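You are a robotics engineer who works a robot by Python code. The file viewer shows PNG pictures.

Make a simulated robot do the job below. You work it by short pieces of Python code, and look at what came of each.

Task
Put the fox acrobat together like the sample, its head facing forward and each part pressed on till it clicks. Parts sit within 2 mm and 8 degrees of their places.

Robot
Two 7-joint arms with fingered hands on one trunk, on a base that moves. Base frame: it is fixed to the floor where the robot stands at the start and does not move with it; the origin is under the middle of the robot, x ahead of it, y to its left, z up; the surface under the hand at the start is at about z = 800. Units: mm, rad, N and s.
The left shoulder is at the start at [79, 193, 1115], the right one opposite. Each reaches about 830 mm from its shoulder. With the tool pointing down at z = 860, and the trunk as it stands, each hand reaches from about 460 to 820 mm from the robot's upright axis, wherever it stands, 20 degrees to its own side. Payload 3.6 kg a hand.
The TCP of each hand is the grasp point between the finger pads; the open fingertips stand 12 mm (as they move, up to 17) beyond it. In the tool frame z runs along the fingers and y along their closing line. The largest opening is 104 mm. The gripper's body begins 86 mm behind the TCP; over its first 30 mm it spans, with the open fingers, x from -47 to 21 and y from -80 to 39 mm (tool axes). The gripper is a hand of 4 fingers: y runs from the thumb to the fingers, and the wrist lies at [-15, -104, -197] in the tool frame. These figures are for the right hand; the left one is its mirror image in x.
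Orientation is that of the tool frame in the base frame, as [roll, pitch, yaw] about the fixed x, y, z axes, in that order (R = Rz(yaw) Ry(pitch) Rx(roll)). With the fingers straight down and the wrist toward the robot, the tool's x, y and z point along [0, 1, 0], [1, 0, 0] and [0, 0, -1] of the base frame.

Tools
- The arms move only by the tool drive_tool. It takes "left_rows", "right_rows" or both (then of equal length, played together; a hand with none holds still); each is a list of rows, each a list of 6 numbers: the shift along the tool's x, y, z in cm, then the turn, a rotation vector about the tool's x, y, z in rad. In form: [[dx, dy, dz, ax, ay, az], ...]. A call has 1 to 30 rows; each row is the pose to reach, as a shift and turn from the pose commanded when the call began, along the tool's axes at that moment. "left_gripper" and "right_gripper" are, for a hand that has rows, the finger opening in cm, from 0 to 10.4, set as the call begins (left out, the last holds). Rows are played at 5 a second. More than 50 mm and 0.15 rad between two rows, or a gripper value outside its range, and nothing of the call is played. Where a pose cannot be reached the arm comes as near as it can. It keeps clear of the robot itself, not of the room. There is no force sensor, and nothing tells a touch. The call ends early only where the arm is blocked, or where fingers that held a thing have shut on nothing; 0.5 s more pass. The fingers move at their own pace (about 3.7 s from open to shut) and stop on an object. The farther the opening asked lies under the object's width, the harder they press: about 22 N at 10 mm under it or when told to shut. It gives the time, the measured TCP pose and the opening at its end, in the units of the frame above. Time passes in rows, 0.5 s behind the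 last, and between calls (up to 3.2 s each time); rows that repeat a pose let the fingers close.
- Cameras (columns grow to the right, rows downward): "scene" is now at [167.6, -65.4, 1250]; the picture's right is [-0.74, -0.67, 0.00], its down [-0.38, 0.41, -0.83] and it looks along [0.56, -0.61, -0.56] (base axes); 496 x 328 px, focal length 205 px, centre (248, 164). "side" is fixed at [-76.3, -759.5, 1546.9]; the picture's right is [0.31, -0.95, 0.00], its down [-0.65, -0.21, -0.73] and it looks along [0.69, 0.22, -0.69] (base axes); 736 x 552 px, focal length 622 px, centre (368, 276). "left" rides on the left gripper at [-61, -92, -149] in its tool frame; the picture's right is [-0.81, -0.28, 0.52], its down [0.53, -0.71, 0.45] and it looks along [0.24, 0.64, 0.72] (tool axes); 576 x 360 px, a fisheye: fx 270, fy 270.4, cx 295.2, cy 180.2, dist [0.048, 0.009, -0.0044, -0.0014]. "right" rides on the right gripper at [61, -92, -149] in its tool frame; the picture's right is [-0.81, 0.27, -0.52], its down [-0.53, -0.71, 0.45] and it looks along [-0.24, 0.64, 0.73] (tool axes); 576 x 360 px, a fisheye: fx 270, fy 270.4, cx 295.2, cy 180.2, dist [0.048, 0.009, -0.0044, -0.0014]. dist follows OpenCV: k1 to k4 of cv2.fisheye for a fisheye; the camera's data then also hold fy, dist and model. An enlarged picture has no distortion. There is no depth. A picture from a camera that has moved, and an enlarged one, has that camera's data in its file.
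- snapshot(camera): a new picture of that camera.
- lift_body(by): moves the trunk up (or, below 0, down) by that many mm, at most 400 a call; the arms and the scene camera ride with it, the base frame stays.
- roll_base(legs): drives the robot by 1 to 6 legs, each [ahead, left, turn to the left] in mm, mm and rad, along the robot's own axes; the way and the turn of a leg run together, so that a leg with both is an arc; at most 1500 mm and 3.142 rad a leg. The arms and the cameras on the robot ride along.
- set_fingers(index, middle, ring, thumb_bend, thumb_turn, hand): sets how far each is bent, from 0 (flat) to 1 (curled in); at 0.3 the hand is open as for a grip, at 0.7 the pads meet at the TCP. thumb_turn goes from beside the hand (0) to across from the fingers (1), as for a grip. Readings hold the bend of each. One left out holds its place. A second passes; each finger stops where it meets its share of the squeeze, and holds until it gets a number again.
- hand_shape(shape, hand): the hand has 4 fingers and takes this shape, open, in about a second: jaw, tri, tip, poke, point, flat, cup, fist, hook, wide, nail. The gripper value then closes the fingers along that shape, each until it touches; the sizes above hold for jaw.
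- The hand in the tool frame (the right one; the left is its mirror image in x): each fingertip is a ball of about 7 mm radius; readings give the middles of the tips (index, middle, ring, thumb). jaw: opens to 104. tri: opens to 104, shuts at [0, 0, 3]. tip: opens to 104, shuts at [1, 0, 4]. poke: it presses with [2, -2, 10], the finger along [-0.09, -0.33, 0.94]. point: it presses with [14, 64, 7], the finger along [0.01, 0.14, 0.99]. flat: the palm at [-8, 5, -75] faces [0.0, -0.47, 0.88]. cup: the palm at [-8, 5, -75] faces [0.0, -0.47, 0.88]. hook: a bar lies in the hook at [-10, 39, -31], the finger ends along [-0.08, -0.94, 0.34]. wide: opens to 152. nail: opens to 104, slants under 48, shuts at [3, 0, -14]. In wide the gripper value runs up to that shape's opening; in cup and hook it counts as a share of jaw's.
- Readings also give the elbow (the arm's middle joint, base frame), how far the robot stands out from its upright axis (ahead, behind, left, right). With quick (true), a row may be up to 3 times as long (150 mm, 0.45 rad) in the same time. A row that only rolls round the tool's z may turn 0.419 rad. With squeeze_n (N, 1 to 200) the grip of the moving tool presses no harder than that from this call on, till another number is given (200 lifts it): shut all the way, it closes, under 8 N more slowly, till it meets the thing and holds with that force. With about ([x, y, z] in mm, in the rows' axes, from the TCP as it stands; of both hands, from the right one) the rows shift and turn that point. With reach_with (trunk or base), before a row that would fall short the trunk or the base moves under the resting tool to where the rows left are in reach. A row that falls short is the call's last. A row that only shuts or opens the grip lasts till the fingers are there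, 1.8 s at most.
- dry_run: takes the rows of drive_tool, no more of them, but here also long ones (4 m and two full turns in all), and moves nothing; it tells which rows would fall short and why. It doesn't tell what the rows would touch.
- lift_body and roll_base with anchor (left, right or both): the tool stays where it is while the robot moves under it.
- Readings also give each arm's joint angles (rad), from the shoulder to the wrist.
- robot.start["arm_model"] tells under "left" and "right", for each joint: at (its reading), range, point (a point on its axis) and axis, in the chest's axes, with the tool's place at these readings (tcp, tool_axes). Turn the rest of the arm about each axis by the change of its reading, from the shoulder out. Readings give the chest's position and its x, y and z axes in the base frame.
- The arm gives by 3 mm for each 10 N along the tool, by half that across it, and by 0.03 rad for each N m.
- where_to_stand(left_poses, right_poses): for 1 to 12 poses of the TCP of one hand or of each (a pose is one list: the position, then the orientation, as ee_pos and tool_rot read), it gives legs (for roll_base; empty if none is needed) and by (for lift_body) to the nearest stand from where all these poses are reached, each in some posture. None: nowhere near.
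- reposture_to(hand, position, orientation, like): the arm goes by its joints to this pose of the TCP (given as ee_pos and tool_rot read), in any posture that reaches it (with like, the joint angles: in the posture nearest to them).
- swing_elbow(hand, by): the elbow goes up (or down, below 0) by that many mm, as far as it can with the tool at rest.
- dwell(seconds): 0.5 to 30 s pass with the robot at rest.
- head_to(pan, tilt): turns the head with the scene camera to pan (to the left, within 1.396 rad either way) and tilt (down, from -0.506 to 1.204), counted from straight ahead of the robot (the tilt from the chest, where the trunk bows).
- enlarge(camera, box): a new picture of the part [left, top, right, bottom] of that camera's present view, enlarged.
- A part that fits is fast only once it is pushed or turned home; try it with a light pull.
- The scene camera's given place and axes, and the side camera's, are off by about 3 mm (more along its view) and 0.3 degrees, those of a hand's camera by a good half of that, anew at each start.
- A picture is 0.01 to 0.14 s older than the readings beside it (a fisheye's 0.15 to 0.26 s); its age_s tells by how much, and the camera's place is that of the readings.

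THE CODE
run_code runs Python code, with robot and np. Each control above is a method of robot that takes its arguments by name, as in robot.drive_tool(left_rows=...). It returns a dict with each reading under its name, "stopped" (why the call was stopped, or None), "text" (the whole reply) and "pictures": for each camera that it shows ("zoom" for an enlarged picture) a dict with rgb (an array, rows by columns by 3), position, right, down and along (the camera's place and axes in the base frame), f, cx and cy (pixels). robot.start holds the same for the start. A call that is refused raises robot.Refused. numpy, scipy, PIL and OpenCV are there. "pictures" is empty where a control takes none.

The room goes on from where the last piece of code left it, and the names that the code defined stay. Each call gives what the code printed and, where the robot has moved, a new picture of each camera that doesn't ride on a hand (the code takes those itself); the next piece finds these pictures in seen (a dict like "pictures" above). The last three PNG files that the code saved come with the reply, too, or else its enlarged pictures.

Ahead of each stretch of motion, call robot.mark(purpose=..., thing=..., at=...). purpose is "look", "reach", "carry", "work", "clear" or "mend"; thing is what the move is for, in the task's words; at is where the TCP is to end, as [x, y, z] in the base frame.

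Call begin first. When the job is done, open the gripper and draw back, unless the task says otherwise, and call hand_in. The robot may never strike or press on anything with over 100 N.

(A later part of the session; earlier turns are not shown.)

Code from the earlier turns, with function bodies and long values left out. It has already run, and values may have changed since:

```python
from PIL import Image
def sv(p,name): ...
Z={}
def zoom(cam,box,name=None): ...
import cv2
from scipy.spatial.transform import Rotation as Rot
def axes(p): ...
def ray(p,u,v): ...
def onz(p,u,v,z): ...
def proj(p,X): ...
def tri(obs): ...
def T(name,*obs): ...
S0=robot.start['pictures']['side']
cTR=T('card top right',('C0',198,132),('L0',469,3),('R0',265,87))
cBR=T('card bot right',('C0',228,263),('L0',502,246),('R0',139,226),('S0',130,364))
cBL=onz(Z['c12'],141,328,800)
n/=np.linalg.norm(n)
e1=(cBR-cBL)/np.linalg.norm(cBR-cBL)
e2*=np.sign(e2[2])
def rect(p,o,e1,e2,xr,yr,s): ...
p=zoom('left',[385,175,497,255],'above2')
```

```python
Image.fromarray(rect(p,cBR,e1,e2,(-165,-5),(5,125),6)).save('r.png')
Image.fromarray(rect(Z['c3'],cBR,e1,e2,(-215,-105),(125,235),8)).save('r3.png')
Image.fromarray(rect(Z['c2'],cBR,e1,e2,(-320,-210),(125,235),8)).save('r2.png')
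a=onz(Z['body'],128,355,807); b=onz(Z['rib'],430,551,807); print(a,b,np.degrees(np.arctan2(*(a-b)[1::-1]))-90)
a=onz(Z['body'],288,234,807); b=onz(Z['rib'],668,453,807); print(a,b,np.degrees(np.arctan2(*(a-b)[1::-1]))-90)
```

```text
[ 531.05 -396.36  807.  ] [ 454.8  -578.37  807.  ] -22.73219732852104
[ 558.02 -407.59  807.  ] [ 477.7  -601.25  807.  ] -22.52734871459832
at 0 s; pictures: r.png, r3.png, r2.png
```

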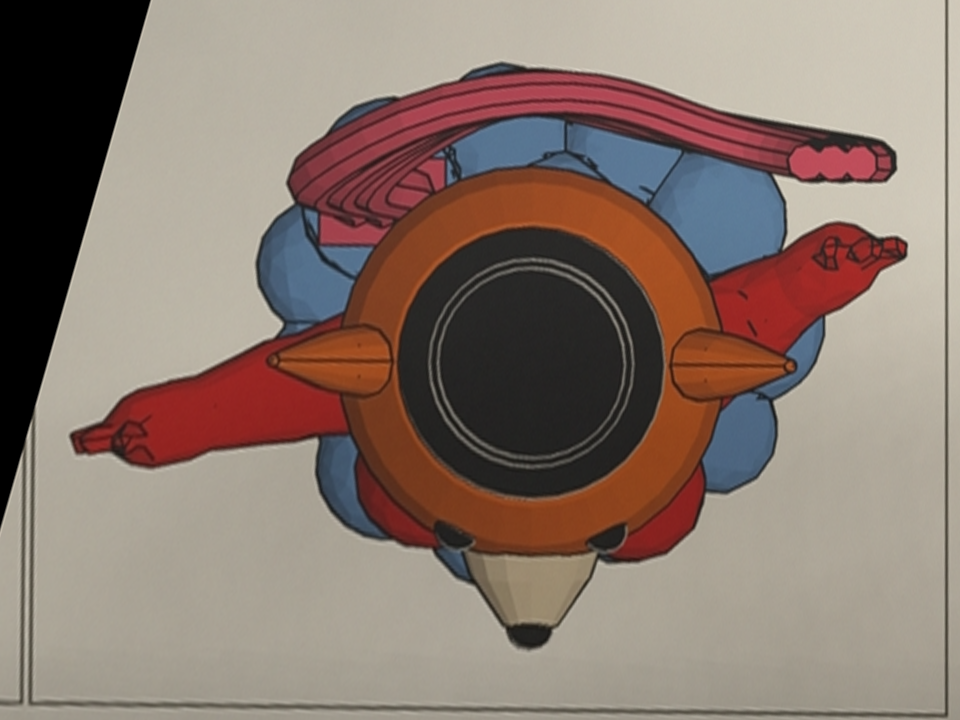

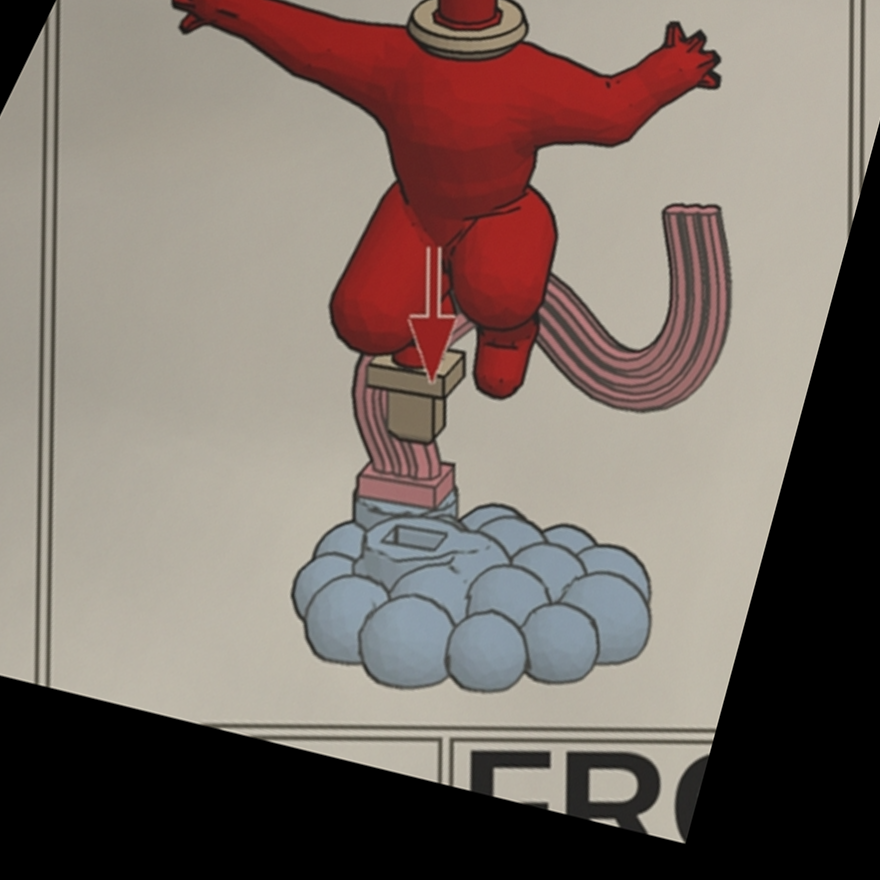

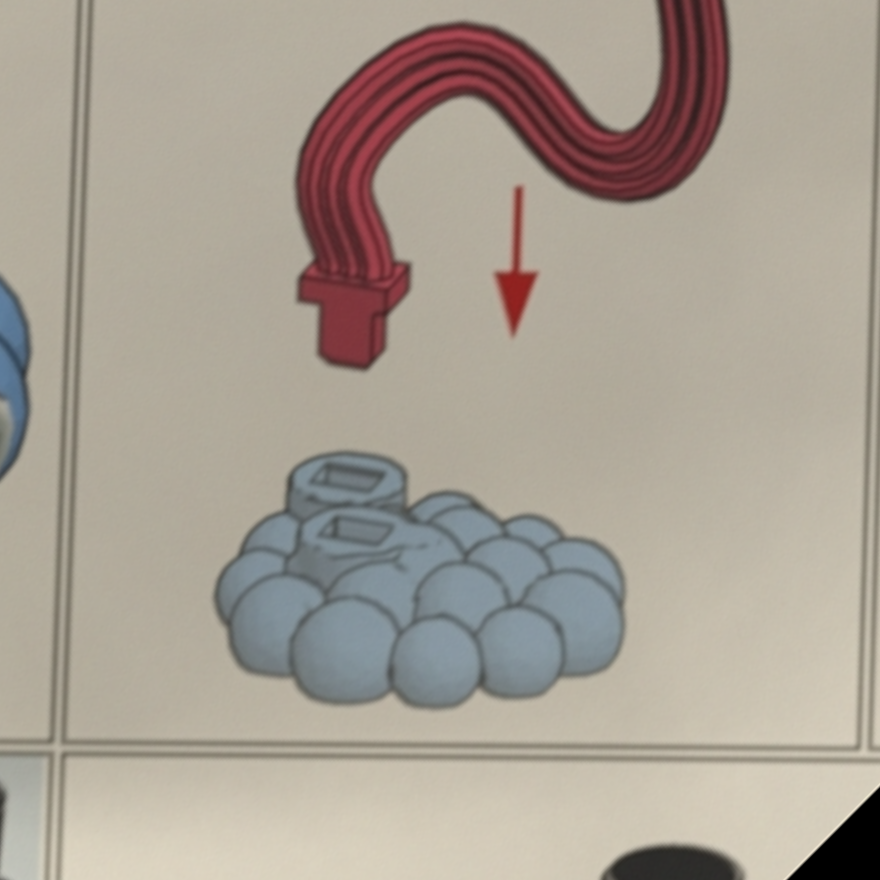

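```python
from scipy.optimize import least_squares
TH=np.radians(-22.6)
def Rz(a): return Rot.from_euler('z',a).as_matrix()
def Rx(a): return Rot.from_euler('x',a).as_matrix()
def Ry(a): return Rot.from_euler('y',a).as_matrix()
RT=Rz(TH)
def W(u,w,z): return RT@np.array([u,w,z],float)
def U(X): return np.array(X,float)@RT
R0=np.array([[0,1,0],[1,0,0],[0,0,-1.]])
def ori(psi,tau=0,pit=0):
    # psi: yaw left of the table normal; tau: hand leans left; pit: hand leans forward (away from the robot)
    return RT@Rz(np.radians(psi))@Ry(np.radians(pit))@Rx(-np.radians(tau))@R0
AM=robot.start['arm_model']
def fk(side,q):
    m=AM[side]; Rm=np.eye(3); t=np.zeros(3); pts=[]
    for i in range(7):
        p=np.array(m['point'][i]); a=np.array(m['axis'][i]); a=a/np.linalg.norm(a)
        pts.append(Rm@p+t)
        Ri=Rot.from_rotvec(a*(q[i]-m['at'][i])).as_matrix()
        t=t+Rm@(p-Ri@p); Rm=Rm@Ri
    return Rm@np.array(m['tcp'])+t, Rm@np.array(m['tool_axes']).T, np.array(pts)
CA=np.array(robot.start['chest axes']).T; CP=np.array(robot.start['chest position'])-np.array([-2.8,-2,0])
for s in ['left','right']:
    t,Rm,pts=fk(s,AM[s]['at']); print(CA@t+CP,(pts@CA.T+CP))
def ik(side,X,Rt,stand,q0,dz=0,wq=3.):
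    su,sw,sh=stand; Rb=Rz(TH+np.radians(sh)); cp=W(su,sw,dz)+Rb@CP; ca=Rb@CA
    rg=np.array(AM[side]['range'])
    def f(q):
        t,Rm,_=fk(side,q)
        return np.r_[ca@t+cp-X,300*Rot.from_matrix(ca@Rm@Rt.T).as_rotvec(),wq*(q-q0)]
    s=least_squares(f,np.clip(q0,rg[:,0]+.03,rg[:,1]-.03),bounds=(rg[:,0]+.02,rg[:,1]-.02))
    pts=fk(side,s.x)[2]@ca.T+cp
    return s.x,np.linalg.norm(s.fun[:6]),U(pts)
for nm,c in [('back',[(311,191),(328,175),(357,192),(341,209)]),('front',[(301,250),(319,234),(348,252),(331,268)])]:
    print(nm,[U(onz(Z['base'],*x,806.4))[:2] for x in c])
print(U(onz(Z['hat'],371,298,798.5)))
poses=[('rib',W(657,-322,818),ori(20,25)),('ribp',W(774,-428,818),ori(20,25)),('body',W(656,-199,838),ori(13,5)),('bodyp',W(765,-435,838),ori(13,5)),('head',W(682,-591,810),ori(-34)),('headp',W(765,-437,855),ori(-50)),('hat',W(752,50,810),ori(70)),('hatp',W(765,-437,875),ori(0))]
for stand in [(100,-250,0),(110,-250,22.6),(120,-280,10)]:
    print(stand); q=np.array(AM['right']['at'])
    for nm,X,Rt in poses:
        q,e,pts=ik('right',X,Rt,stand,q); print(nm,q,round(e,1),'elbow',pts[3].round(),'wr',pts[5].round(),pts[6].round())
```

```text
[ 418.65  -58.3  1056.69] [[  82.6   127.5  1113.96]
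 [  82.6   195.5  1113.96]
 [ 170.63  215.4  1138.68]
 [ 379.98  234.2  1204.79]
 [ 376.75  140.4  1227.86]
 [ 314.39  -43.4  1254.04]
 [ 347.37  -43.4  1210.07]]
[ 340.13 -357.8  1110.9 ] [[  82.6  -121.7  1113.96]
 [  82.6  -189.7  1113.96]
 [  45.   -271.9  1138.33]
 [ -19.65 -469.2  1212.06]
 [  66.11 -454.2  1254.19]
 [ 235.87 -372.9  1308.25]
 [ 268.94 -372.9  1264.22]]
back [array([ 773.12, -425.57]), array([ 776.65, -425.69]), array([ 776.74, -430.05]), array([ 773.16, -430.1 ])]
front [array([ 764.49, -430.1 ]), array([ 768.06, -430.33]), array([ 768.03, -434.74]), array([ 764.55, -434.6 ])]
[753.65  53.29 798.5 ]
(100, -250, 0)
rib [ 1.62  0.5  -1.33  1.9  -2.75  1.6  -2.38] 0.1 elbow [ 438. -564.  981.] wr [ 535. -292. 1003.] [ 572. -298.  963.]
ribp [ 1.69  0.59 -1.26  1.47 -2.6   1.2  -2.69] 0.0 elbow [ 436. -590. 1007.] wr [ 652. -398. 1003.] [ 689. -404.  963.]
body [ 1.61  0.23 -1.21  1.71 -2.65  1.57 -2.17] 0.0 elbow [ 458. -486.  972.] wr [ 554. -220. 1036.] [ 587. -217.  992.]
bodyp [ 1.62  0.65 -1.02  1.46 -2.34  1.18 -2.7 ] 0.1 elbow [ 420. -610. 1000.] wr [ 663. -456. 1036.] [ 696. -453.  992.]
head [ 1.37  0.98 -0.89  1.74 -2.56  1.42 -1.92] 0.1 elbow [ 335. -686.  995.] wr [ 587. -545. 1007.] [ 615. -564.  963.]
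headp [ 1.68  0.39 -1.01  1.3  -2.74  1.77 -1.68] 0.1 elbow [ 458. -537. 1001.] wr [ 686. -367. 1052.] [ 708. -392. 1008.]
hat [ 2.06 -0.33 -1.99  0.79 -1.58  0.49 -2.98] 97.7 elbow [ 468. -314. 1084.] wr [ 621.  -83. 1000.] [644. -53. 961.]
hatp [ 2.39  0.66 -2.12  1.49 -1.92  0.79 -2.08] 0.2 elbow [ 439. -612. 1168.] wr [ 661. -452. 1072.] [ 694. -452. 1028.]
(110, -250, 22.6)
rib [ 1.34  1.04 -1.07  2.24 -2.75  1.67 -2.22] 0.1 elbow [ 484. -577.  996.] wr [ 535. -292. 1003.] [ 573. -298.  963.]
ribp [ 1.36  1.22 -1.    1.85 -2.57  1.2  -2.5 ] 0.0 elbow [ 465. -617. 1036.] wr [ 652. -398. 1003.] [ 689. -404.  963.]
body [ 1.43  0.76 -1.    2.1  -2.63  1.7  -2.  ] 0.0 elbow [ 516. -500.  970.] wr [ 554. -220. 1036.] [ 587. -217.  992.]
bodyp [ 1.33  1.36 -0.91  1.82 -2.22  1.01 -2.44] 0.1 elbow [ 443. -642. 1064.] wr [ 663. -456. 1036.] [ 696. -453.  992.]
head [ 1.27  1.74 -1.19  1.99 -2.38  1.03 -1.49] 0.1 elbow [ 371. -685. 1140.] wr [ 587. -545. 1007.] [ 615. -564.  963.]
headp [ 1.65  1.13 -1.15  1.74 -2.4   1.74 -1.37] 0.1 elbow [ 498. -587. 1052.] wr [ 686. -367. 1052.] [ 708. -392. 1008.]
hat [ 2.09  0.2  -1.93  1.04 -1.58  0.56 -2.98] 41.5 elbow [ 560. -307. 1093.] wr [ 684.  -61. 1005.] [701. -30. 962.]
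hatp [ 2.25  1.41 -1.84  1.85 -2.14  1.03 -2.11] 0.1 elbow [ 448. -643. 1116.] wr [ 661. -452. 1072.] [ 694. -452. 1028.]
(120, -280, 10)
rib [ 1.56  0.65 -1.29  2.06 -2.77  1.73 -2.26] 0.1 elbow [ 488. -577.  978.] wr [ 535. -292. 1003.] [ 573. -298.  963.]
ribp [ 1.61  0.83 -1.21  1.72 -2.63  1.3  -2.54] 0.0 elbow [ 473. -626. 1009.] wr [ 652. -398. 1003.] [ 689. -404.  963.]
body [ 1.57  0.38 -1.17  1.88 -2.67  1.69 -2.04] 0.0 elbow [ 506. -497.  965.] wr [ 554. -220. 1036.] [ 587. -217.  992.]
bodyp [ 1.51  0.92 -0.98  1.72 -2.36  1.22 -2.5 ] 0.1 elbow [ 451. -652. 1008.] wr [ 663. -456. 1036.] [ 696. -453.  992.]
head [ 1.28  1.3  -0.95  1.97 -2.48  1.37 -1.65] 0.1 elbow [ 367. -728. 1047.] wr [ 587. -545. 1007.] [ 615. -564.  963.]
headp [ 1.65  0.67 -1.05  1.58 -2.6   1.88 -1.49] 0.1 elbow [ 499. -582. 1007.] wr [ 686. -367. 1052.] [ 708. -392. 1008.]
hat [ 2.06 -0.18 -1.94  0.82 -1.58  0.55 -2.98] 69.7 elbow [ 516. -319. 1083.] wr [ 653.  -77. 1003.] [673. -46. 962.]
hatp [ 2.3   0.98 -1.94  1.76 -2.12  1.   -1.97] 0.1 elbow [ 469. -659. 1138.] wr [ 661. -452. 1072.] [ 694. -452. 1028.]
at 0 s; pictures: none, as the robot has not moved
```

```python
def eul(Rm): return Rot.from_matrix(Rm).as_euler('xyz')
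def pose6(X,Rm): return [float(x) for x in np.r_[X,eul(Rm)]]
SC=U(Z['S0']['position']); print(SC)
def segd(a,b,c,d):
    s=np.linspace(0,1,60)[:,None]; P=a+(b-a)*s; Q=c+(d-c)*np.linspace(0,1,300)[:,None]
    return np.min(np.linalg.norm(P[:,None]-Q[None],axis=2))
poses=[('rib',W(657,-322,818),ori(15,25)),('ribp',W(774,-428,818),ori(15,25)),('body',W(656,-199,838),ori(13,15)),('bodyp',W(765,-435,838),ori(13,15)),('head',W(682,-591,810),ori(-34)),('headp',W(765,-437,855),ori(-50)),('hat',W(753,53,810),ori(45,-20)),('hatp',W(765,-437,875),ori(-50,-20))]
print(robot.where_to_stand(right_poses=[pose6(X,Rm) for _,X,Rm in poses])['text'])
print(robot.where_to_stand(right_poses=[pose6(X,Rm) for _,X,Rm in poses[:6]])['text'])
for stand in [(110,-150,0),(110,-150,22.6),(130,-200,22.6),(150,-150,10)]:
    print(stand); q=np.array(AM['right']['at'])
    for nm,X,Rt in poses:
        q,e,pts=ik('right',X,Rt,stand,q); print(nm,q,round(e,1),'elbow',pts[3].round(),'wr',pts[5].round(),'los',round(segd(pts[3],pts[5],SC,U(X))),'card',round(segd(pts[3],pts[5],U(cTR),U(cBR))))
zoom('right',[0,230,130,360],'wheel')
```

```text
[ 221.43 -730.5  1546.9 ]
legs: [[150.0, -75.0, 0.0]]
by: 0.0
legs: [[75.0, -150.0, 0.0]]
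by: 0.0
(110, -150, 0)
rib [ 1.51  0.76 -1.2   2.03 -2.74  1.55 -2.43] 0.1 elbow [ 399. -535.  981.] wr [ 538. -282. 1003.] los 77 card 213
ribp [ 1.61  0.77 -1.13  1.51 -2.57  1.15 -2.78] 0.1 elbow [ 408. -539. 1005.] wr [ 655. -388. 1003.] los 89 card 332
body [ 1.56  0.45 -1.17  1.91 -2.7   1.68 -2.29] 0.0 elbow [ 446. -450.  967.] wr [ 546. -187. 1032.] los 55 card 119
bodyp [ 1.57  0.82 -0.99  1.51 -2.39  1.16 -2.83] 0.1 elbow [ 397. -552. 1007.] wr [ 655. -423. 1032.] los 66 card 363
head [ 1.33  1.16 -0.86  1.61 -2.42  1.19 -2.08] 0.1 elbow [ 307. -617. 1024.] wr [ 587. -545. 1007.] los 74 card 477
headp [ 1.65  0.63 -0.98  1.39 -2.65  1.67 -1.77] 0.0 elbow [ 436. -505. 1006.] wr [ 686. -367. 1052.] los 98 card 316
hat [ 1.88 -0.1  -1.52  0.77 -1.58  0.73 -2.98] 36.0 elbow [ 491. -280. 1040.] wr [696. -80. 996.] los 3 card 102
hatp [ 1.8   0.92 -1.3   1.64 -2.43  1.31 -1.38] 0.2 elbow [ 395. -571. 1054.] wr [ 636. -409. 1055.] los 79 card 345
(110, -150, 22.6)
rib [-0.27  2.1   0.2   2.3  -2.61  1.14 -1.58] 0.2 elbow [ 490. -486. 1203.] wr [ 538. -282. 1003.] los 64 card 213
ribp [-0.19  2.08  0.03  1.79 -2.49  0.64 -1.88] 0.1 elbow [ 479. -497. 1206.] wr [ 655. -388. 1003.] los 88 card 332
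body [-0.38  2.44  0.44  2.23 -2.35  1.07 -1.31] 0.1 elbow [ 530. -388. 1240.] wr [ 546. -187. 1032.] los 110 card 119
bodyp [-0.05  2.25 -0.27  1.78 -2.48  0.31 -1.61] 0.1 elbow [ 476. -471. 1254.] wr [ 655. -423. 1032.] los 87 card 363
head [ 0.33  2.08 -0.78  1.76 -2.41  0.39 -1.13] 0.1 elbow [ 414. -535. 1239.] wr [ 587. -545. 1007.] los 83 card 475
headp [-0.17  2.43 -0.14  1.71 -1.76  0.71 -1.05] 0.1 elbow [ 501. -418. 1269.] wr [ 686. -367. 1052.] los 144 card 315
hat [-1.13  2.55  1.36  1.28 -1.46  0.53 -2.79] 21.8 elbow [ 568. -329. 1076.] wr [721. -98. 993.] los 60 card 143
hatp [-1.06  1.56  1.43  1.89 -2.35  1.16 -1.22] 0.2 elbow [ 402. -572. 1109.] wr [ 636. -409. 1055.] los 75 card 345
(130, -200, 22.6)
rib [ 1.22  1.19 -1.    2.34 -2.75  1.66 -2.14] 0.1 elbow [ 477. -565. 1014.] wr [ 538. -282. 1003.] los 32 card 213
ribp [ 1.25  1.36 -0.94  1.91 -2.56  1.17 -2.42] 0.0 elbow [ 459. -594. 1057.] wr [ 655. -388. 1003.] los 57 card 332
body [ 1.4   0.82 -1.02  2.22 -2.69  1.85 -2.05] 0.1 elbow [ 528. -469.  972.] wr [ 546. -187. 1032.] los 15 card 119
bodyp [ 1.34  1.48 -1.    1.92 -2.34  1.03 -2.4 ] 0.1 elbow [ 442. -610. 1089.] wr [ 655. -423. 1032.] los 39 card 363
head [ 1.37  1.85 -1.36  1.96 -2.37  0.87 -1.54] 0.1 elbow [ 361. -642. 1159.] wr [ 587. -545. 1007.] los 60 card 477
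headp [ 1.68  1.3  -1.24  1.83 -2.34  1.64 -1.36] 0.1 elbow [ 487. -575. 1076.] wr [ 686. -367. 1052.] los 46 card 316
hat [ 1.68  0.35 -1.13  1.09 -1.92  0.9  -2.82] 0.2 elbow [ 567. -313.  994.] wr [737. -79. 990.] los 57 card 150
hatp [ 1.56  1.52 -1.18  2.03 -2.4   1.31 -1.1 ] 0.2 elbow [ 436. -614. 1101.] wr [ 636. -409. 1055.] los 55 card 345
(150, -150, 10)
rib [ 1.3   1.05 -1.06  2.3  -2.77  1.62 -2.29] 0.1 elbow [ 438. -553.  993.] wr [ 538. -282. 1003.] los 56 card 213
ribp [ 1.38  1.14 -0.99  1.84 -2.57  1.18 -2.61] 0.0 elbow [ 432. -571. 1022.] wr [ 655. -388. 1003.] los 75 card 332
body [ 1.42  0.69 -1.07  2.21 -2.72  1.82 -2.17] 0.1 elbow [ 497. -462.  957.] wr [ 546. -187. 1032.] los 32 card 119
bodyp [ 1.36  1.23 -0.9   1.83 -2.35  1.11 -2.63] 0.1 elbow [ 416. -586. 1040.] wr [ 655. -423. 1032.] los 54 card 363
head [ 1.26  1.63 -1.1   1.86 -2.33  0.94 -1.77] 0.1 elbow [ 333. -628. 1118.] wr [ 587. -545. 1007.] los 70 card 477
headp [ 1.62  1.07 -1.1   1.75 -2.45  1.68 -1.53] 0.1 elbow [ 465. -552. 1042.] wr [ 686. -367. 1052.] los 69 card 316
hat [ 1.62  0.15 -1.04  1.07 -1.99  0.99 -2.94] 0.2 elbow [ 545. -295.  977.] wr [737. -79. 990.] los 45 card 143
hatp [ 1.18  1.19 -0.62  1.95 -2.51  1.44 -1.4 ] 0.1 elbow [ 408. -585. 1022.] wr [ 636. -409. 1055.] los 75 card 345
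at 0 s; pictures: scene, side, wheel.png
```

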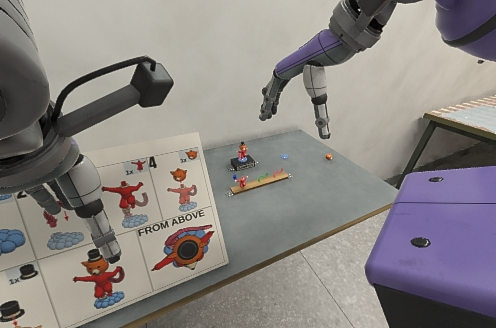

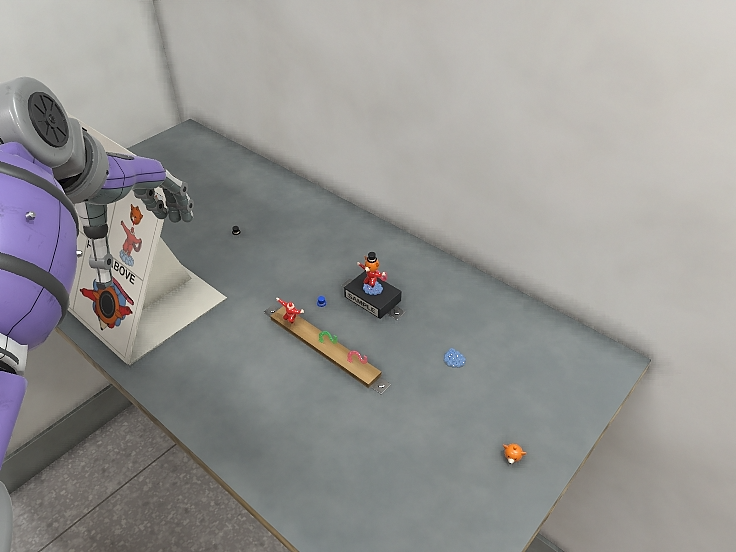

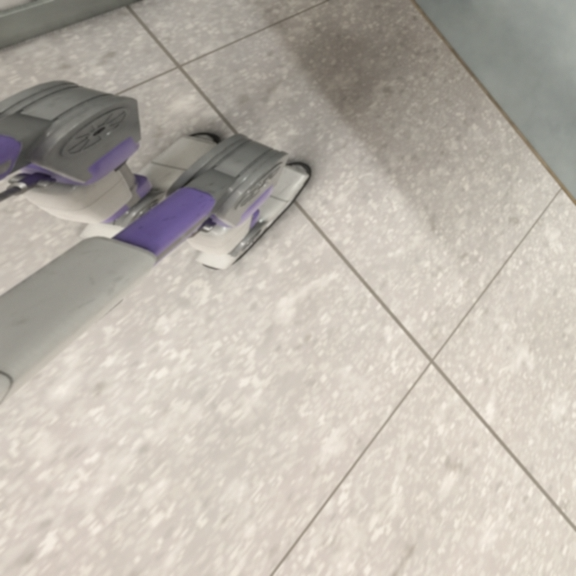

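```python
from scipy.interpolate import CubicSpline, PchipInterpolator
from scipy.spatial.transform import Slerp
last=dict(robot.start)
def meas(side,r=None):
    r=r or last
    return np.array(r[side+'_ee_pos'],float),Rot.from_euler('xyz',r[side+'_tool_rot']).as_matrix()
cmd={s:meas(s) for s in ['left','right']}
def mkrows(side,wps,vmax=35.,wmax=0.11,n=None,start=None):
    X0,Rc=start or cmd[side]
    P=np.array([X0]+[w[0] for w in wps]); RV=np.array([np.zeros(3)]+[Rot.from_matrix(Rc.T@w[1]).as_rotvec() for w in wps])
    d=np.maximum(np.linalg.norm(np.diff(P,axis=0),axis=1)/vmax,np.linalg.norm(np.diff(RV,axis=0),axis=1)/wmax)+1e-6
    d=d**0.6; s=np.r_[0,np.cumsum(d)]/d.sum()
    sp=PchipInterpolator(s,np.c_[U(P),RV])
    for k in ([n] if n else range(2,31)):
        t=np.arange(0,k+1)/k; Q=sp(t*t*(3-2*t))
        if np.linalg.norm(np.diff(Q[:,:3],axis=0),axis=1).max()<=vmax and np.linalg.norm(np.diff(Q[:,3:],axis=0),axis=1).max()<=wmax: break
    return [[float(x) for x in np.r_[Rc.T@(RT@q[:3]-X0)/10,q[3:]]] for q in Q[1:]]
def rep(r,side='right'):
    global last; last=r
    X,Rm=meas(side,r)
    print('t',r['clock'],'stopped',r['stopped'],side,'tcp',U(X),'cmd',U(cmd[side][0]),'rot err deg',np.degrees(U(Rot.from_matrix(Rm@cmd[side][1].T).as_rotvec())),'open',r[side+'_opening'])
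    print('  tips',r[side+'_fingertips'],'bend',r[side+'_bend'],'q',r[side+'_joint angles'],'elbow',U(r[side+'_elbow']))
def go(wps,side='right',grip=None,hold=0,vmax=35.,wmax=0.11,n=None,**kw):
    rows=mkrows(side,wps,vmax,wmax,n); rows+= [rows[-1]]*hold
    a={side+'_rows':rows}
    if grip is not None: a[side+'_gripper']=grip
    r=robot.drive_tool(**a,**kw)
    cmd[side]=(np.array(wps[-1][0],float),wps[-1][1]) if not r['stopped'] else meas(side,r)
    rep(r,side); return r
def dry(wps,side='right',**kw):
    rows=mkrows(side,wps,**kw); print(len(rows),'rows:',robot.dry_run(**{side+'_rows':rows})['text'])
Lpark=(np.array([335,130,1110.]),Rz(np.radians(-30))@R0)
dry([Lpark],'left')
stand=(140,-110,8)
q,e,pts=ik('left',Lpark[0],Lpark[1],(0,0,22.6),np.array(AM['left']['at'])); print(q,e,pts@RT.T)
q=np.array(AM['right']['at'])
for nm,X,Rt in poses[:6]+[('hat',W(753,53,810),ori(a,b)) for a,b in [(20,-30),(30,-20),(35,-15),(40,-10)]]:
    q,e,pts=ik('right',X,Rt,stand,q); print(nm,q,round(e,1),'elbow',pts[3].round(),'wr',pts[5].round(),'los',round(segd(pts[3],pts[5],SC,U(X))),'card',round(segd(pts[3],pts[5],U(cTR),U(cBR))))
```

```text
10 rows: every row is in reach
left fingertips at the last pose, as now bent (base frame): [[381.0, 96.0, 1107.0], [391.0, 110.0, 1106.0], [400.0, 124.0, 1110.0], [283.0, 159.0, 1108.0]]
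[ 2.26  0.98 -0.77  2.46  1.8  -1.72  1.  ] 0.09774425914044578 [[  82.6   127.5  1113.96]
 [  82.6   195.5  1113.96]
 [ 133.92  273.44 1120.99]
 [ 267.54  444.13 1160.51]
 [ 276.75  369.   1220.6 ]
 [ 252.12  195.12 1307.28]
 [ 280.69  178.54 1263.35]]
rib [ 1.27  1.11 -1.01  2.26 -2.73  1.5  -2.37] 0.1 elbow [ 401. -537. 1003.] wr [ 538. -282. 1003.] los 73 card 213
ribp [ 1.37  1.13 -0.94  1.73 -2.53  1.1  -2.74] 0.1 elbow [ 409. -539. 1020.] wr [ 655. -388. 1003.] los 88 card 332
body [ 1.39  0.76 -1.01  2.2  -2.69  1.73 -2.25] 0.1 elbow [ 464. -455.  962.] wr [ 546. -187. 1032.] los 47 card 119
bodyp [ 1.34  1.2  -0.84  1.72 -2.29  1.07 -2.78] 0.1 elbow [ 395. -551. 1033.] wr [ 655. -423. 1032.] los 66 card 363
head [ 1.2   1.57 -0.99  1.7  -2.25  0.89 -1.95] 0.1 elbow [ 318. -592. 1105.] wr [ 587. -545. 1007.] los 78 card 477
headp [ 1.58  1.05 -1.02  1.65 -2.47  1.61 -1.65] 0.1 elbow [ 441. -520. 1035.] wr [ 686. -367. 1052.] los 90 card 316
hat [ 1.55  0.3  -1.09  1.34 -2.24  0.88 -2.29] 0.1 elbow [ 518. -318.  958.] wr [693. -88. 973.] los 26 card 130
hat [ 1.63  0.26 -1.15  1.26 -2.16  0.95 -2.52] 0.0 elbow [ 530. -301.  978.] wr [703. -70. 990.] los 23 card 121
hat [ 1.67  0.24 -1.18  1.24 -2.15  0.97 -2.62] 0.0 elbow [ 534. -294.  986.] wr [705. -61. 997.] los 20 card 116
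hat [ 1.69  0.22 -1.22  1.22 -2.14  0.99 -2.71] 0.0 elbow [ 537. -288.  993.] wr [ 704.  -52. 1002.] los 16 card 109
at 0 s; pictures: scene, side
```

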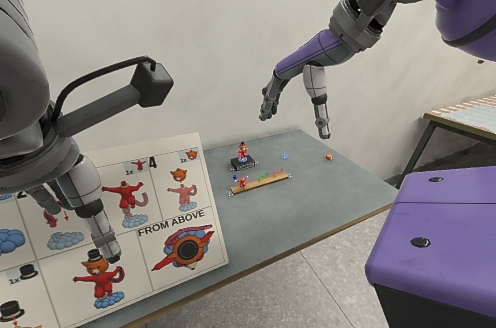

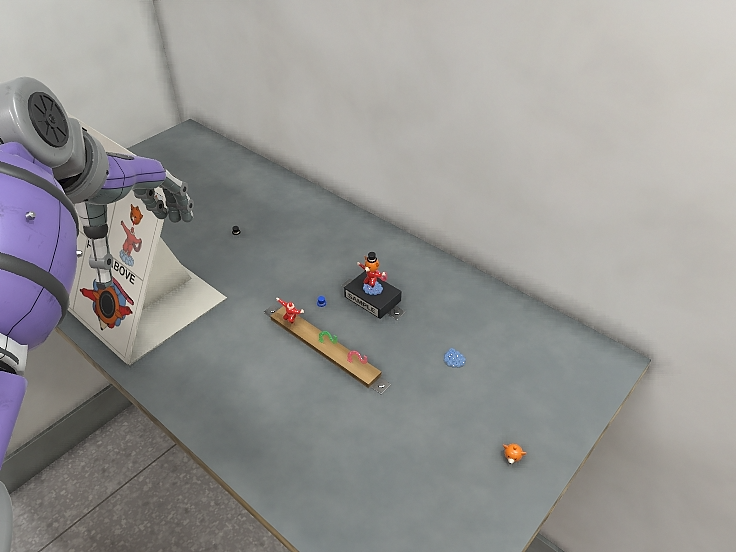

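```python
robot.mark(purpose='clear',thing='left hand clear of the instruction card',at=[335,130,1110])
r=go([Lpark],'left')
x,y,h=r['robot x, y, heading']
tgt=W(140,-110,0)[:2]; th=TH+np.radians(8)-h
d=Rz(-h)[:2,:2]@(tgt-np.array([x,y]))
V=np.array([[np.sin(th)/th,-(1-np.cos(th))/th],[(1-np.cos(th))/th,np.sin(th)/th]])
a,l=np.linalg.solve(V,d); print(a,l,th)
Xr=np.r_[tgt,0]+Rz(th)@(meas('right')[0]-np.array([x,y,0]))
robot.mark(purpose='reach',thing='pink ribbon of the fox acrobat',at=[float(v) for v in Xr])
r=robot.roll_base(legs=[[float(a),float(l),float(th)]]); print(r['text'])
r=robot.hand_shape(shape='tip',hand='right'); last=r
cmd={s:meas(s) for s in ['left','right']}; rep(r)
for c in ['left','right']:
    p=robot.snapshot(camera=c)['pictures'][c]; sv(p,c+'.png'); Z[c+'1']=p
```

```text
t 3.6 stopped stopped in row 9 (left hand): the arm was blocked; the commanded pose is now the measured one left tcp [ 294.81  196.81 1095.8 ] cmd [ 294.81  196.81 1095.8 ] rot err deg [0. 0. 0.] open 103.5
  tips [[-6.2, 57.4, 2.6], [11.0, 58.8, 4.5], [28.5, 59.6, -0.4], [-0.2, -59.1, 2.2]] bend [0.3, 0.3, 0.3, 0.3, 0.97] q [2.461, 0.812, -1.107, 2.433, 1.651, -1.648, 1.265] elbow [ 117.88  482.88 1204.7 ]
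109.19501542185347 -140.58198363532597 -0.25581807079117214
clock: 5.4
left_ee_pos: [359.3, 60.7, 1091.2]
left_tool_rot: [-3.136, 0.005, 1.198]
left_opening: 103.5
left_shape: jaw
left_bend: [0.3, 0.3, 0.3, 0.3, 0.97]
left_fingertips: [[-6.2, 57.4, 2.6], [11.0, 58.8, 4.5], [28.5, 59.6, -0.4], [-0.2, -59.1, 2.2]]
left_joint angles: [2.461, 0.757, -1.136, 2.416, 1.613, -1.656, 1.318]
left_elbow: [306.9, 387.7, 1207.0]
right_ee_pos: [337.2, -359.7, 1113.0]
right_tool_rot: [3.141, 0.0, 1.572]
right_opening: 103.7
right_shape: jaw
right_bend: [0.3, 0.3, 0.3, 0.3, 0.97]
right_fingertips: [[6.0, 58.3, 3.2], [-10.5, 59.0, 3.1], [-28.0, 58.8, -0.2], [0.4, -59.1, 1.7]]
right_joint angles: [1.55, 2.07, -0.414, 2.267, -1.211, 1.265, -2.691]
right_elbow: [-25.1, -472.8, 1212.6]
trunk travel left (down, up): [-347.0, 189.0]
robot x, y, heading: [-2.7, -1.8, -0.0]
stands out: [437.0, 274.0, 460.0, 548.0]
chest position: [62.4, -0.0, 1125.6]
chest axes: [[0.8501, 0.0002, -0.5267], [-0.0003, 1.0, 0.0], [0.5267, 0.0001, 0.8501]]
head pan, tilt: [-0.833, 0.595]
stopped in leg 1: the robot was blocked; the commanded pose is now the measured one
t 6.3 stopped None right tcp [ 449.54 -202.49 1113.1 ] cmd [ 449.54 -202.49 1113.1 ] rot err deg [0. 0. 0.] open 98.5
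  tips [[0.2, 57.1, 2.3], [-8.7, -3.2, -45.1], [-24.8, -7.3, -50.8], [0.4, -59.1, 1.7]] bend [0.31, 0.92, 0.93, 0.3, 0.97] q [1.552, 2.07, -0.414, 2.267, -1.211, 1.265, -2.691] elbow [ 158.52 -446.14 1212.6 ]
at 6 s; pictures: scene, side, left.png, right.png
```

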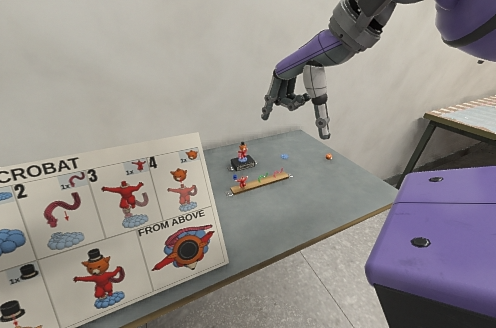

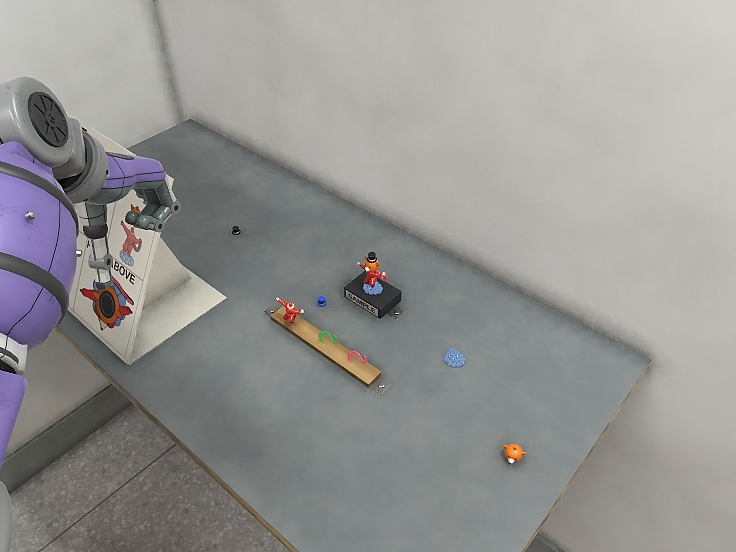

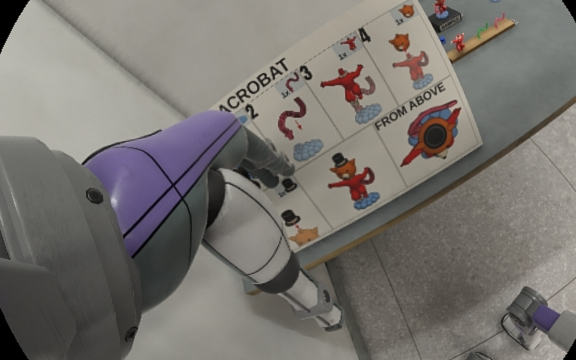

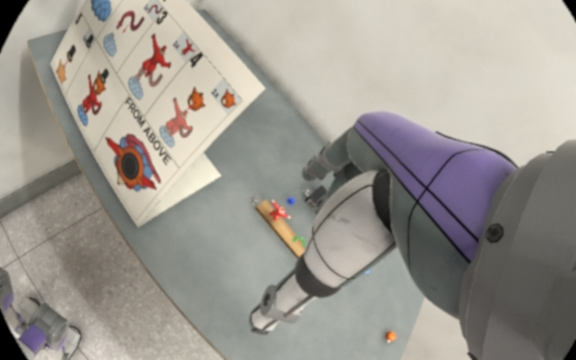

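```python
for n_,uv in [('left1',(336,264)),('left1',(371,356)),('right1',(2,222)),('right1',(86,184)),('L0',(340,295)),('L0',(336,355))]:
    print(n_,U(onz(Z[n_],*uv,0)))
print('elbow',U(last['left_elbow']),'table corner',U([1066.86,55.35,800]))
print(last['text'])
zoom('left',[290,230,420,360],'wall')
```

```text
left1 [686.93 510.76   0.  ]
left1 [215.16 509.18   0.  ]
right1 [ 63.81 496.35   0.  ]
right1 [495.91 448.7    0.  ]
L0 [489.91 508.84   0.  ]
L0 [211.81 521.9   -0.  ]
elbow [ 134.34  475.87 1207.  ] table corner [963.67 461.09 800.  ]
clock: 6.3
left_ee_pos: [359.3, 60.7, 1091.3]
left_tool_rot: [-3.136, 0.005, 1.198]
left_opening: 103.5
left_shape: jaw
left_bend: [0.3, 0.3, 0.3, 0.3, 0.97]
left_fingertips: [[-6.2, 57.4, 2.6], [11.0, 58.8, 4.5], [28.5, 59.6, -0.4], [-0.2, -59.1, 2.2]]
left_joint angles: [2.461, 0.757, -1.136, 2.416, 1.613, -1.656, 1.318]
left_elbow: [306.9, 387.7, 1207.0]
right_ee_pos: [337.2, -359.7, 1113.1]
right_tool_rot: [3.141, 0.0, 1.572]
right_opening: 98.5
right_shape: tip
right_bend: [0.31, 0.92, 0.93, 0.3, 0.97]
right_fingertips: [[0.2, 57.1, 2.3], [-8.7, -3.2, -45.1], [-24.8, -7.3, -50.8], [0.4, -59.1, 1.7]]
right_joint angles: [1.552, 2.07, -0.414, 2.267, -1.211, 1.265, -2.691]
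right_elbow: [-25.1, -472.8, 1212.6]
trunk travel left (down, up): [-347.0, 189.0]
robot x, y, heading: [-2.7, -1.8, -0.0]
stands out: [437.0, 274.0, 460.0, 548.0]
chest position: [62.4, -0.0, 1125.6]
chest axes: [[0.8501, 0.0002, -0.5267], [-0.0003, 1.0, 0.0], [0.5267, 0.0001, 0.8501]]
head pan, tilt: [-0.833, 0.595]
at 6 s; pictures: wall.png
```

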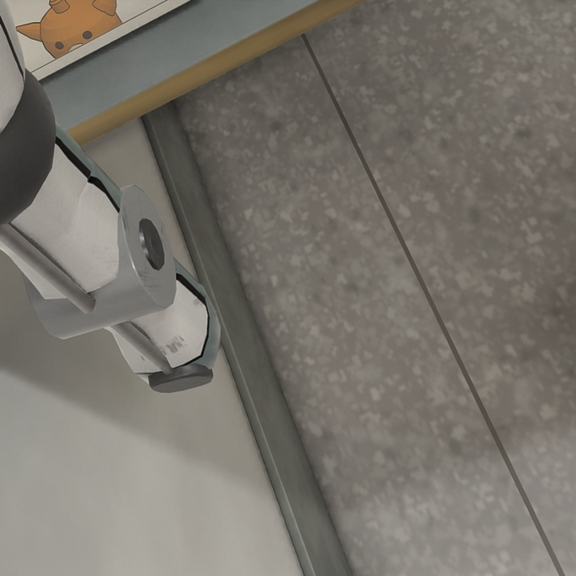

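```python
Lpark=(np.array([385,15,1150.]),Rz(np.radians(-25))@R0)
q,e,pts=ik('left',Lpark[0],Lpark[1],(0,0,22.6),np.array(last['left_joint angles'])); print(q,e,pts[3])
dry([Lpark],'left')
assert pts[3][1]<455
robot.mark(purpose='mend',thing='left elbow away from the wall',at=[385,15,1150])
r=go([Lpark],'left',vmax=25)
assert not r['stopped']
x,y,h=r['robot x, y, heading']
robot.mark(purpose='reach',thing='pink ribbon of the fox acrobat',at=[float(v) for v in Xr])
r=robot.roll_base(legs=[[float(a),float(l),float(th)]]); print(r['text']); last=r
cmd={s:meas(s) for s in ['left','right']}; rep(r)
for c in ['left','right']:
    p=robot.snapshot(camera=c)['pictures'][c]; sv(p,c+'.png'); Z[c+'2']=p
```

```text
[ 2.56  0.56 -1.13  2.14  1.64 -1.69  1.2 ] 0.02068858807212612 [ 174.05  440.64 1240.91]
4 rows: every row is in reach
left fingertips at the last pose, as now bent (base frame): [[434.0, -15.0, 1146.0], [442.0, 0.0, 1145.0], [450.0, 15.0, 1149.0], [331.0, 40.0, 1147.0]]
t 7.7 stopped None left tcp [ 348.31  160.91 1148.1 ] cmd [ 349.67  161.8  1150.  ] rot err deg [0.06 0.09 0.03] open 103.5
  tips [[-6.2, 57.4, 2.6], [11.0, 58.8, 4.5], [28.5, 59.6, -0.4], [-0.2, -59.1, 2.2]] bend [0.3, 0.3, 0.3, 0.3, 0.97] q [2.539, 0.567, -1.122, 2.143, 1.634, -1.691, 1.196] elbow [ 174.37  437.72 1240.2 ]
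clock: 9.7
left_ee_pos: [464.2, -233.9, 1149.1]
left_tool_rot: [-3.14, 0.0, 0.877]
left_opening: 103.5
left_shape: jaw
left_bend: [0.3, 0.3, 0.3, 0.3, 0.97]
left_fingertips: [[-6.2, 57.4, 2.6], [11.0, 58.8, 4.5], [28.5, 59.6, -0.4], [-0.2, -59.1, 2.2]]
left_joint angles: [2.539, 0.567, -1.122, 2.145, 1.632, -1.691, 1.196]
left_elbow: [490.0, 92.9, 1238.7]
right_ee_pos: [323.5, -584.6, 1112.6]
right_tool_rot: [3.141, -0.001, 1.315]
right_opening: 98.5
right_shape: tip
right_bend: [0.31, 0.93, 0.95, 0.3, 0.97]
right_fingertips: [[0.2, 57.1, 2.3], [-8.6, -3.6, -47.3], [-25.0, -6.8, -55.3], [-0.5, -59.9, 2.5]]
right_joint angles: [1.552, 2.07, -0.414, 2.267, -1.211, 1.265, -2.693]
right_elbow: [-53.9, -600.7, 1214.9]
trunk travel left (down, up): [-347.0, 189.0]
robot x, y, heading: [87.9, -152.4, -0.26]
stands out: [462.0, 274.0, 410.0, 547.0]
chest position: [149.5, -166.1, 1125.0]
chest axes: [[0.8225, -0.2155, -0.5264], [0.2531, 0.9674, -0.0006], [0.5093, -0.1327, 0.8503]]
head pan, tilt: [-0.833, 0.595]
t 9.7 stopped None right tcp [ 523.32 -415.39 1112.6 ] cmd [ 523.32 -415.39 1112.6 ] rot err deg [0. 0. 0.] open 98.5
  tips [[0.2, 57.1, 2.3], [-8.6, -3.6, -47.3], [-25.0, -6.8, -55.3], [-0.5, -59.9, 2.5]] bend [0.31, 0.93, 0.95, 0.3, 0.97] q [1.552, 2.07, -0.414, 2.267, -1.211, 1.265, -2.693] elbow [ 181.09 -575.29 1214.9 ]
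at 10 s; pictures: scene, side, left.png, right.png
```

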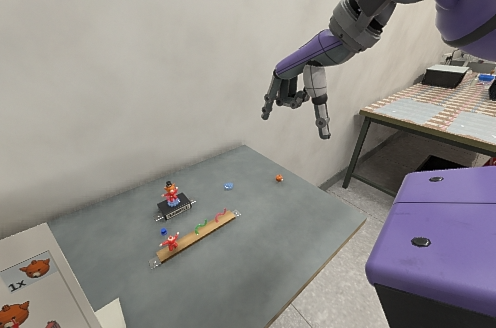

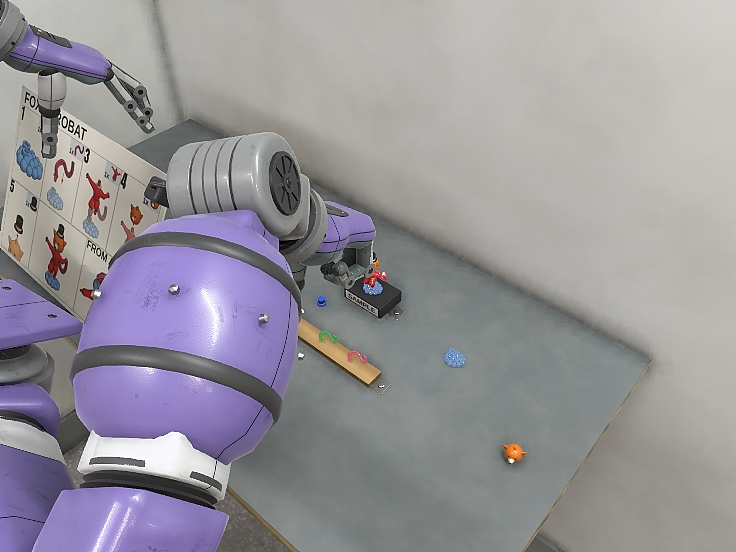

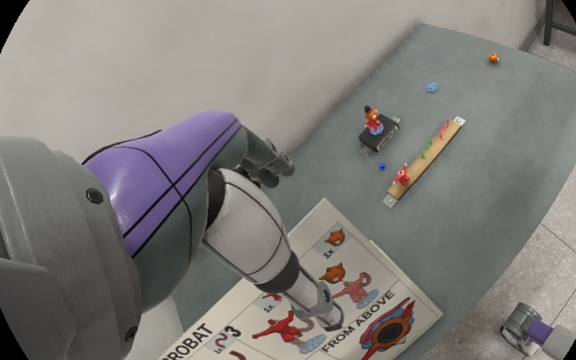

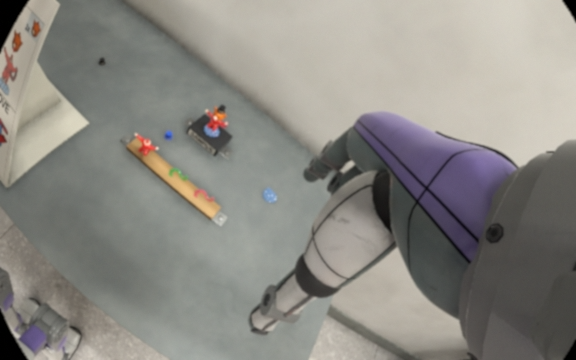

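```python
def look(cam,X,rad,name):
    # enlarged picture around the table-frame point X with rad mm around it
    p0=robot.snapshot(camera=cam)['pictures'][cam]
    Xw=W(*X); c=proj(p0,Xw); s=rad*p0['f']/np.linalg.norm(Xw-p0['position'])
    H,Wd=p0['rgb'].shape[:2]; asp=1 if p0.get('model')=='fisheye' else Wd/H
    box=[max(0,c[0]-s*asp),max(0,c[1]-s),min(Wd,c[0]+s*asp),min(H,c[1]+s)]
    return zoom(cam,[int(round(b)) for b in box],name)
for c in ['left','right','scene']:
    p=look(c,(659,-335,822),27,'rib2'+c); print(c,U(p['position']),p['f'])
```

```text
left [ 412.44  -69.65 1297.8 ] 2148.7
right [ 423.61 -367.64 1262.4 ] 2148.7
scene [ 315.   -146.28 1250.4 ] 3283.5
at 10 s; pictures: rib2left.png, rib2right.png, rib2scene.png
```

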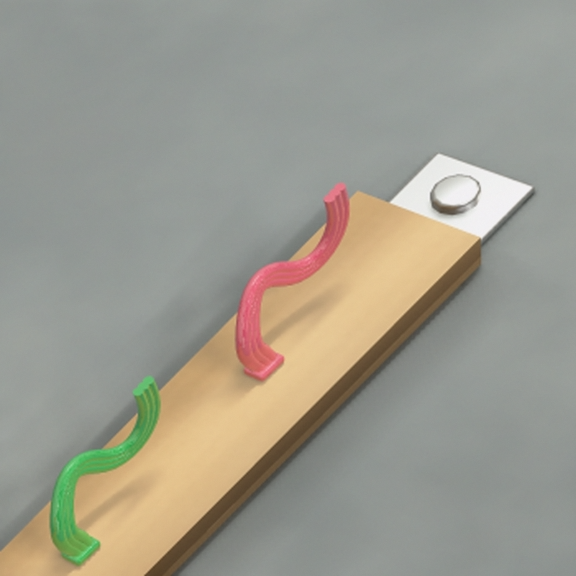

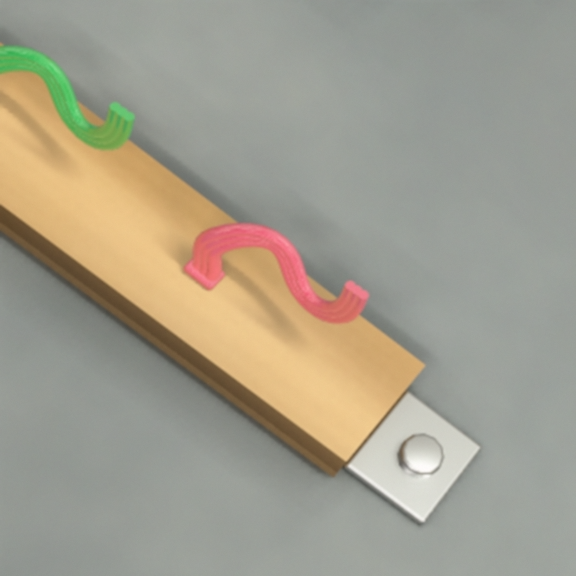

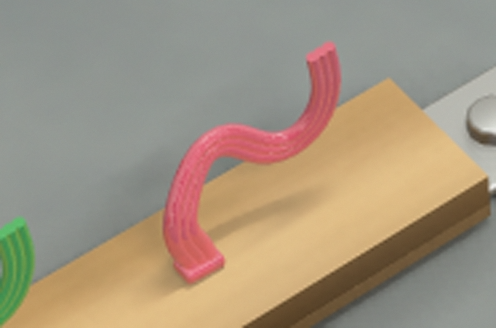

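```python
from scipy import ndimage as ndi
def chroma(p,kind):
    a=np.asarray(p['rgb']).astype(float); R_,G,B=a[...,0],a[...,1],a[...,2]; s=R_+G+B+20
    return {'pink':(R_+B-2*G)/s,'red':(R_-1.6*G+0.6*B)/s,'orange':(R_-B)/s,'blue':(B-R_)/s,'dark':-s/765}[kind]
def contour(p,kind,thr,seed,step=4):
    m=ndi.gaussian_filter(chroma(p,kind),1)>thr
    lab,n=ndi.label(m); ys,xs=np.nonzero(m); i=np.argmin((xs-seed[0])**2+(ys-seed[1])**2)
    m=ndi.binary_fill_holes(lab==lab[ys[i],xs[i]])
    c=max(cv2.findContours(m.astype(np.uint8),cv2.RETR_EXTERNAL,cv2.CHAIN_APPROX_NONE)[0],key=len)[:,0].astype(float)+.5
    return c[::step]
def pj(p,P): return proj(p,np.asarray(P,float)@RT.T)
def scale(p,X): return p['f']/((W(*X)-p['position'])@np.array(p['along']))
def rays(p,uv):
    uv=np.asarray(uv,float); d=np.c_[(uv[:,0]-p['cx'])/p['f'],(uv[:,1]-p['cy'])/p['f'],np.ones(len(uv))]@axes(p).T@RT
    return U(p['position']),d/np.linalg.norm(d,axis=1)[:,None]
def box8(c,h): return np.array([[c[0]+i*h[0],c[1]+j*h[1],c[2]+k*h[2]] for i in(-1,1) for j in(-1,1) for k in(-1,1)])
def sd_spheres(o,d,C,r):
    v=C-o; t=d@v.T; return (np.sqrt(np.maximum((v*v).sum(1)[None]-t*t,0))-r).min(1)
def sd_hull(uv,pts):
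    h=cv2.convexHull(pts.astype(np.float32),returnPoints=False)[:,0]; H=pts[h]; E=np.roll(H,-1,0)-H; N=np.c_[E[:,1],-E[:,0]]; N/=np.linalg.norm(N,axis=1)[:,None]
    if ((H.mean(0)-H[0])@N[0])>0: N=-N
    return ((uv[:,None]-H[None])*N[None]).sum(2).max(1)
# ribbon frame: origin under the middle of its flange; axes (back, left, up)
cp0=np.array([[0,0,1.8],[1.5,2,10],[4.5,-2,18],[6.8,-9,22.5],[6,-15,19.5],[4,-22,15.5],[3,-28,21],[2.5,-28.9,31.5]],float)
def ribmodel(cp,dd=1.65,n=140):
    sp=CubicSpline(np.arange(len(cp)),cp,bc_type='natural'); t=np.linspace(0,len(cp)-1,n); C=sp(t); Tn=sp(t,1)
    wd=np.cross(Tn,[1,0,0]); wd/=np.linalg.norm(wd,axis=1)[:,None]
    return np.vstack([C-dd*wd,C,C+dd*wd])
F0=U([482.2,-549.78,806.6]); print(F0)
views=['rib','rib_s','rib2left','rib2right','rib2scene']
cons={v:contour(Z[v],'pink',0.13,pj(Z[v],F0+cp0[3])) for v in views}
def res(x):
    cp=x[:24].reshape(8,3); S=ribmodel(cp,x[24]); out=[]
    for i,v in enumerate(views):
        p=Z[v]; sc=scale(p,F0); uv=cons[v]+x[27+2*i:29+2*i]*sc; o,d=rays(p,uv)
        out.append(np.minimum(sd_spheres(o,d,S+F0,x[25]),sd_hull(uv,pj(p,F0+box8([0,0,x[26]/2],[2.6,3.8,x[26]/2])))/sc))
    return np.r_[np.concatenate(out),0.05*(cp-cp0).ravel(),cp[0,2]-1.8]
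s=least_squares(res,np.r_[cp0.ravel(),1.65,1.1,1.8,np.zeros(10)],loss='soft_l1',f_scale=0.2)
print(s.x[:24].reshape(8,3),s.x[24:],np.std(s.fun)); ribx=s.x.copy(); ribcp=s.x[:24].reshape(8,3)
sp=CubicSpline(np.arange(8),ribcp,bc_type='natural')
for t in np.arange(0,4,.25):
    Tn=sp(t,1); wd=np.cross(Tn,[1,0,0]); nn=np.cross(wd,Tn); print(t,sp(t),nn/np.linalg.norm(nn))
ims=[]
for i,v in enumerate(views):
    im=np.asarray(Z[v]['rgb']).astype(np.uint8).copy(); off=s.x[27+2*i:29+2*i]*scale(Z[v],F0)
    for q in cons[v]: cv2.circle(im,tuple(q.astype(int)),1,(0,0,255),-1)
    for q in pj(Z[v],F0+ribmodel(ribcp,s.x[24]))-off: cv2.circle(im,tuple(q.astype(int)),0,(0,0,0),-1)
    c=cons[v].mean(0); ims.append(np.array(Image.fromarray(im).crop((c[0]-150,c[1]-150,c[0]+150,c[1]+150)))[:300,:300])
Image.fromarray(np.hstack(ims)).save('fit.png')
```

```text
[ 656.45 -322.26  806.6 ]
[[  0.74  -0.39   1.77]
 [  1.41   1.57   8.57]
 [  4.59  -2.85  16.25]
 [  5.15 -10.67  21.54]
 [  6.16 -13.29  15.91]
 [  3.69 -22.21  11.27]
 [  2.84 -29.32  18.44]
 [  3.24 -28.54  31.61]] [ 3.1   0.39 -0.24  0.08  1.85 -0.59  1.17 -1.13  1.56  3.21  3.22  0.08  0.54] 0.1981497304094321
0.0 [ 0.74 -0.39  1.77] [1.   0.01 0.03]
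0.25 [0.7  0.41 3.42] [1.   0.   0.01]
0.5 [0.74 1.09 5.09] [ 1.   -0.02 -0.06]
0.75 [0.95 1.52 6.8 ] [ 0.98 -0.03 -0.18]
1.0 [1.41 1.57 8.57] [ 0.95  0.03 -0.32]
1.25 [ 2.16  1.15 10.41] [ 0.92  0.13 -0.37]
1.5 [ 3.06  0.25 12.31] [ 0.93  0.19 -0.33]
1.75 [ 3.93 -1.09 14.26] [ 0.95  0.19 -0.24]
2.0 [ 4.59 -2.85 16.25] [ 0.98  0.12 -0.12]
2.25 [ 4.92 -4.96 18.21] [ 1.    0.05 -0.04]
2.5 [ 5.01 -7.17 19.93] [ 1.    0.01 -0.01]
2.75 [ 5.04 -9.17 21.13] [ 1.    0.02 -0.01]
3.0 [  5.15 -10.67  21.54] [0.98 0.18 0.01]
3.25 [  5.47 -11.5   20.99] [0.95 0.16 0.28]
3.5 [  5.86 -11.94  19.67] [0.98 0.05 0.21]
3.75 [  6.15 -12.4   17.88] [1.   0.03 0.09]
at 10 s; pictures: fit.png
```

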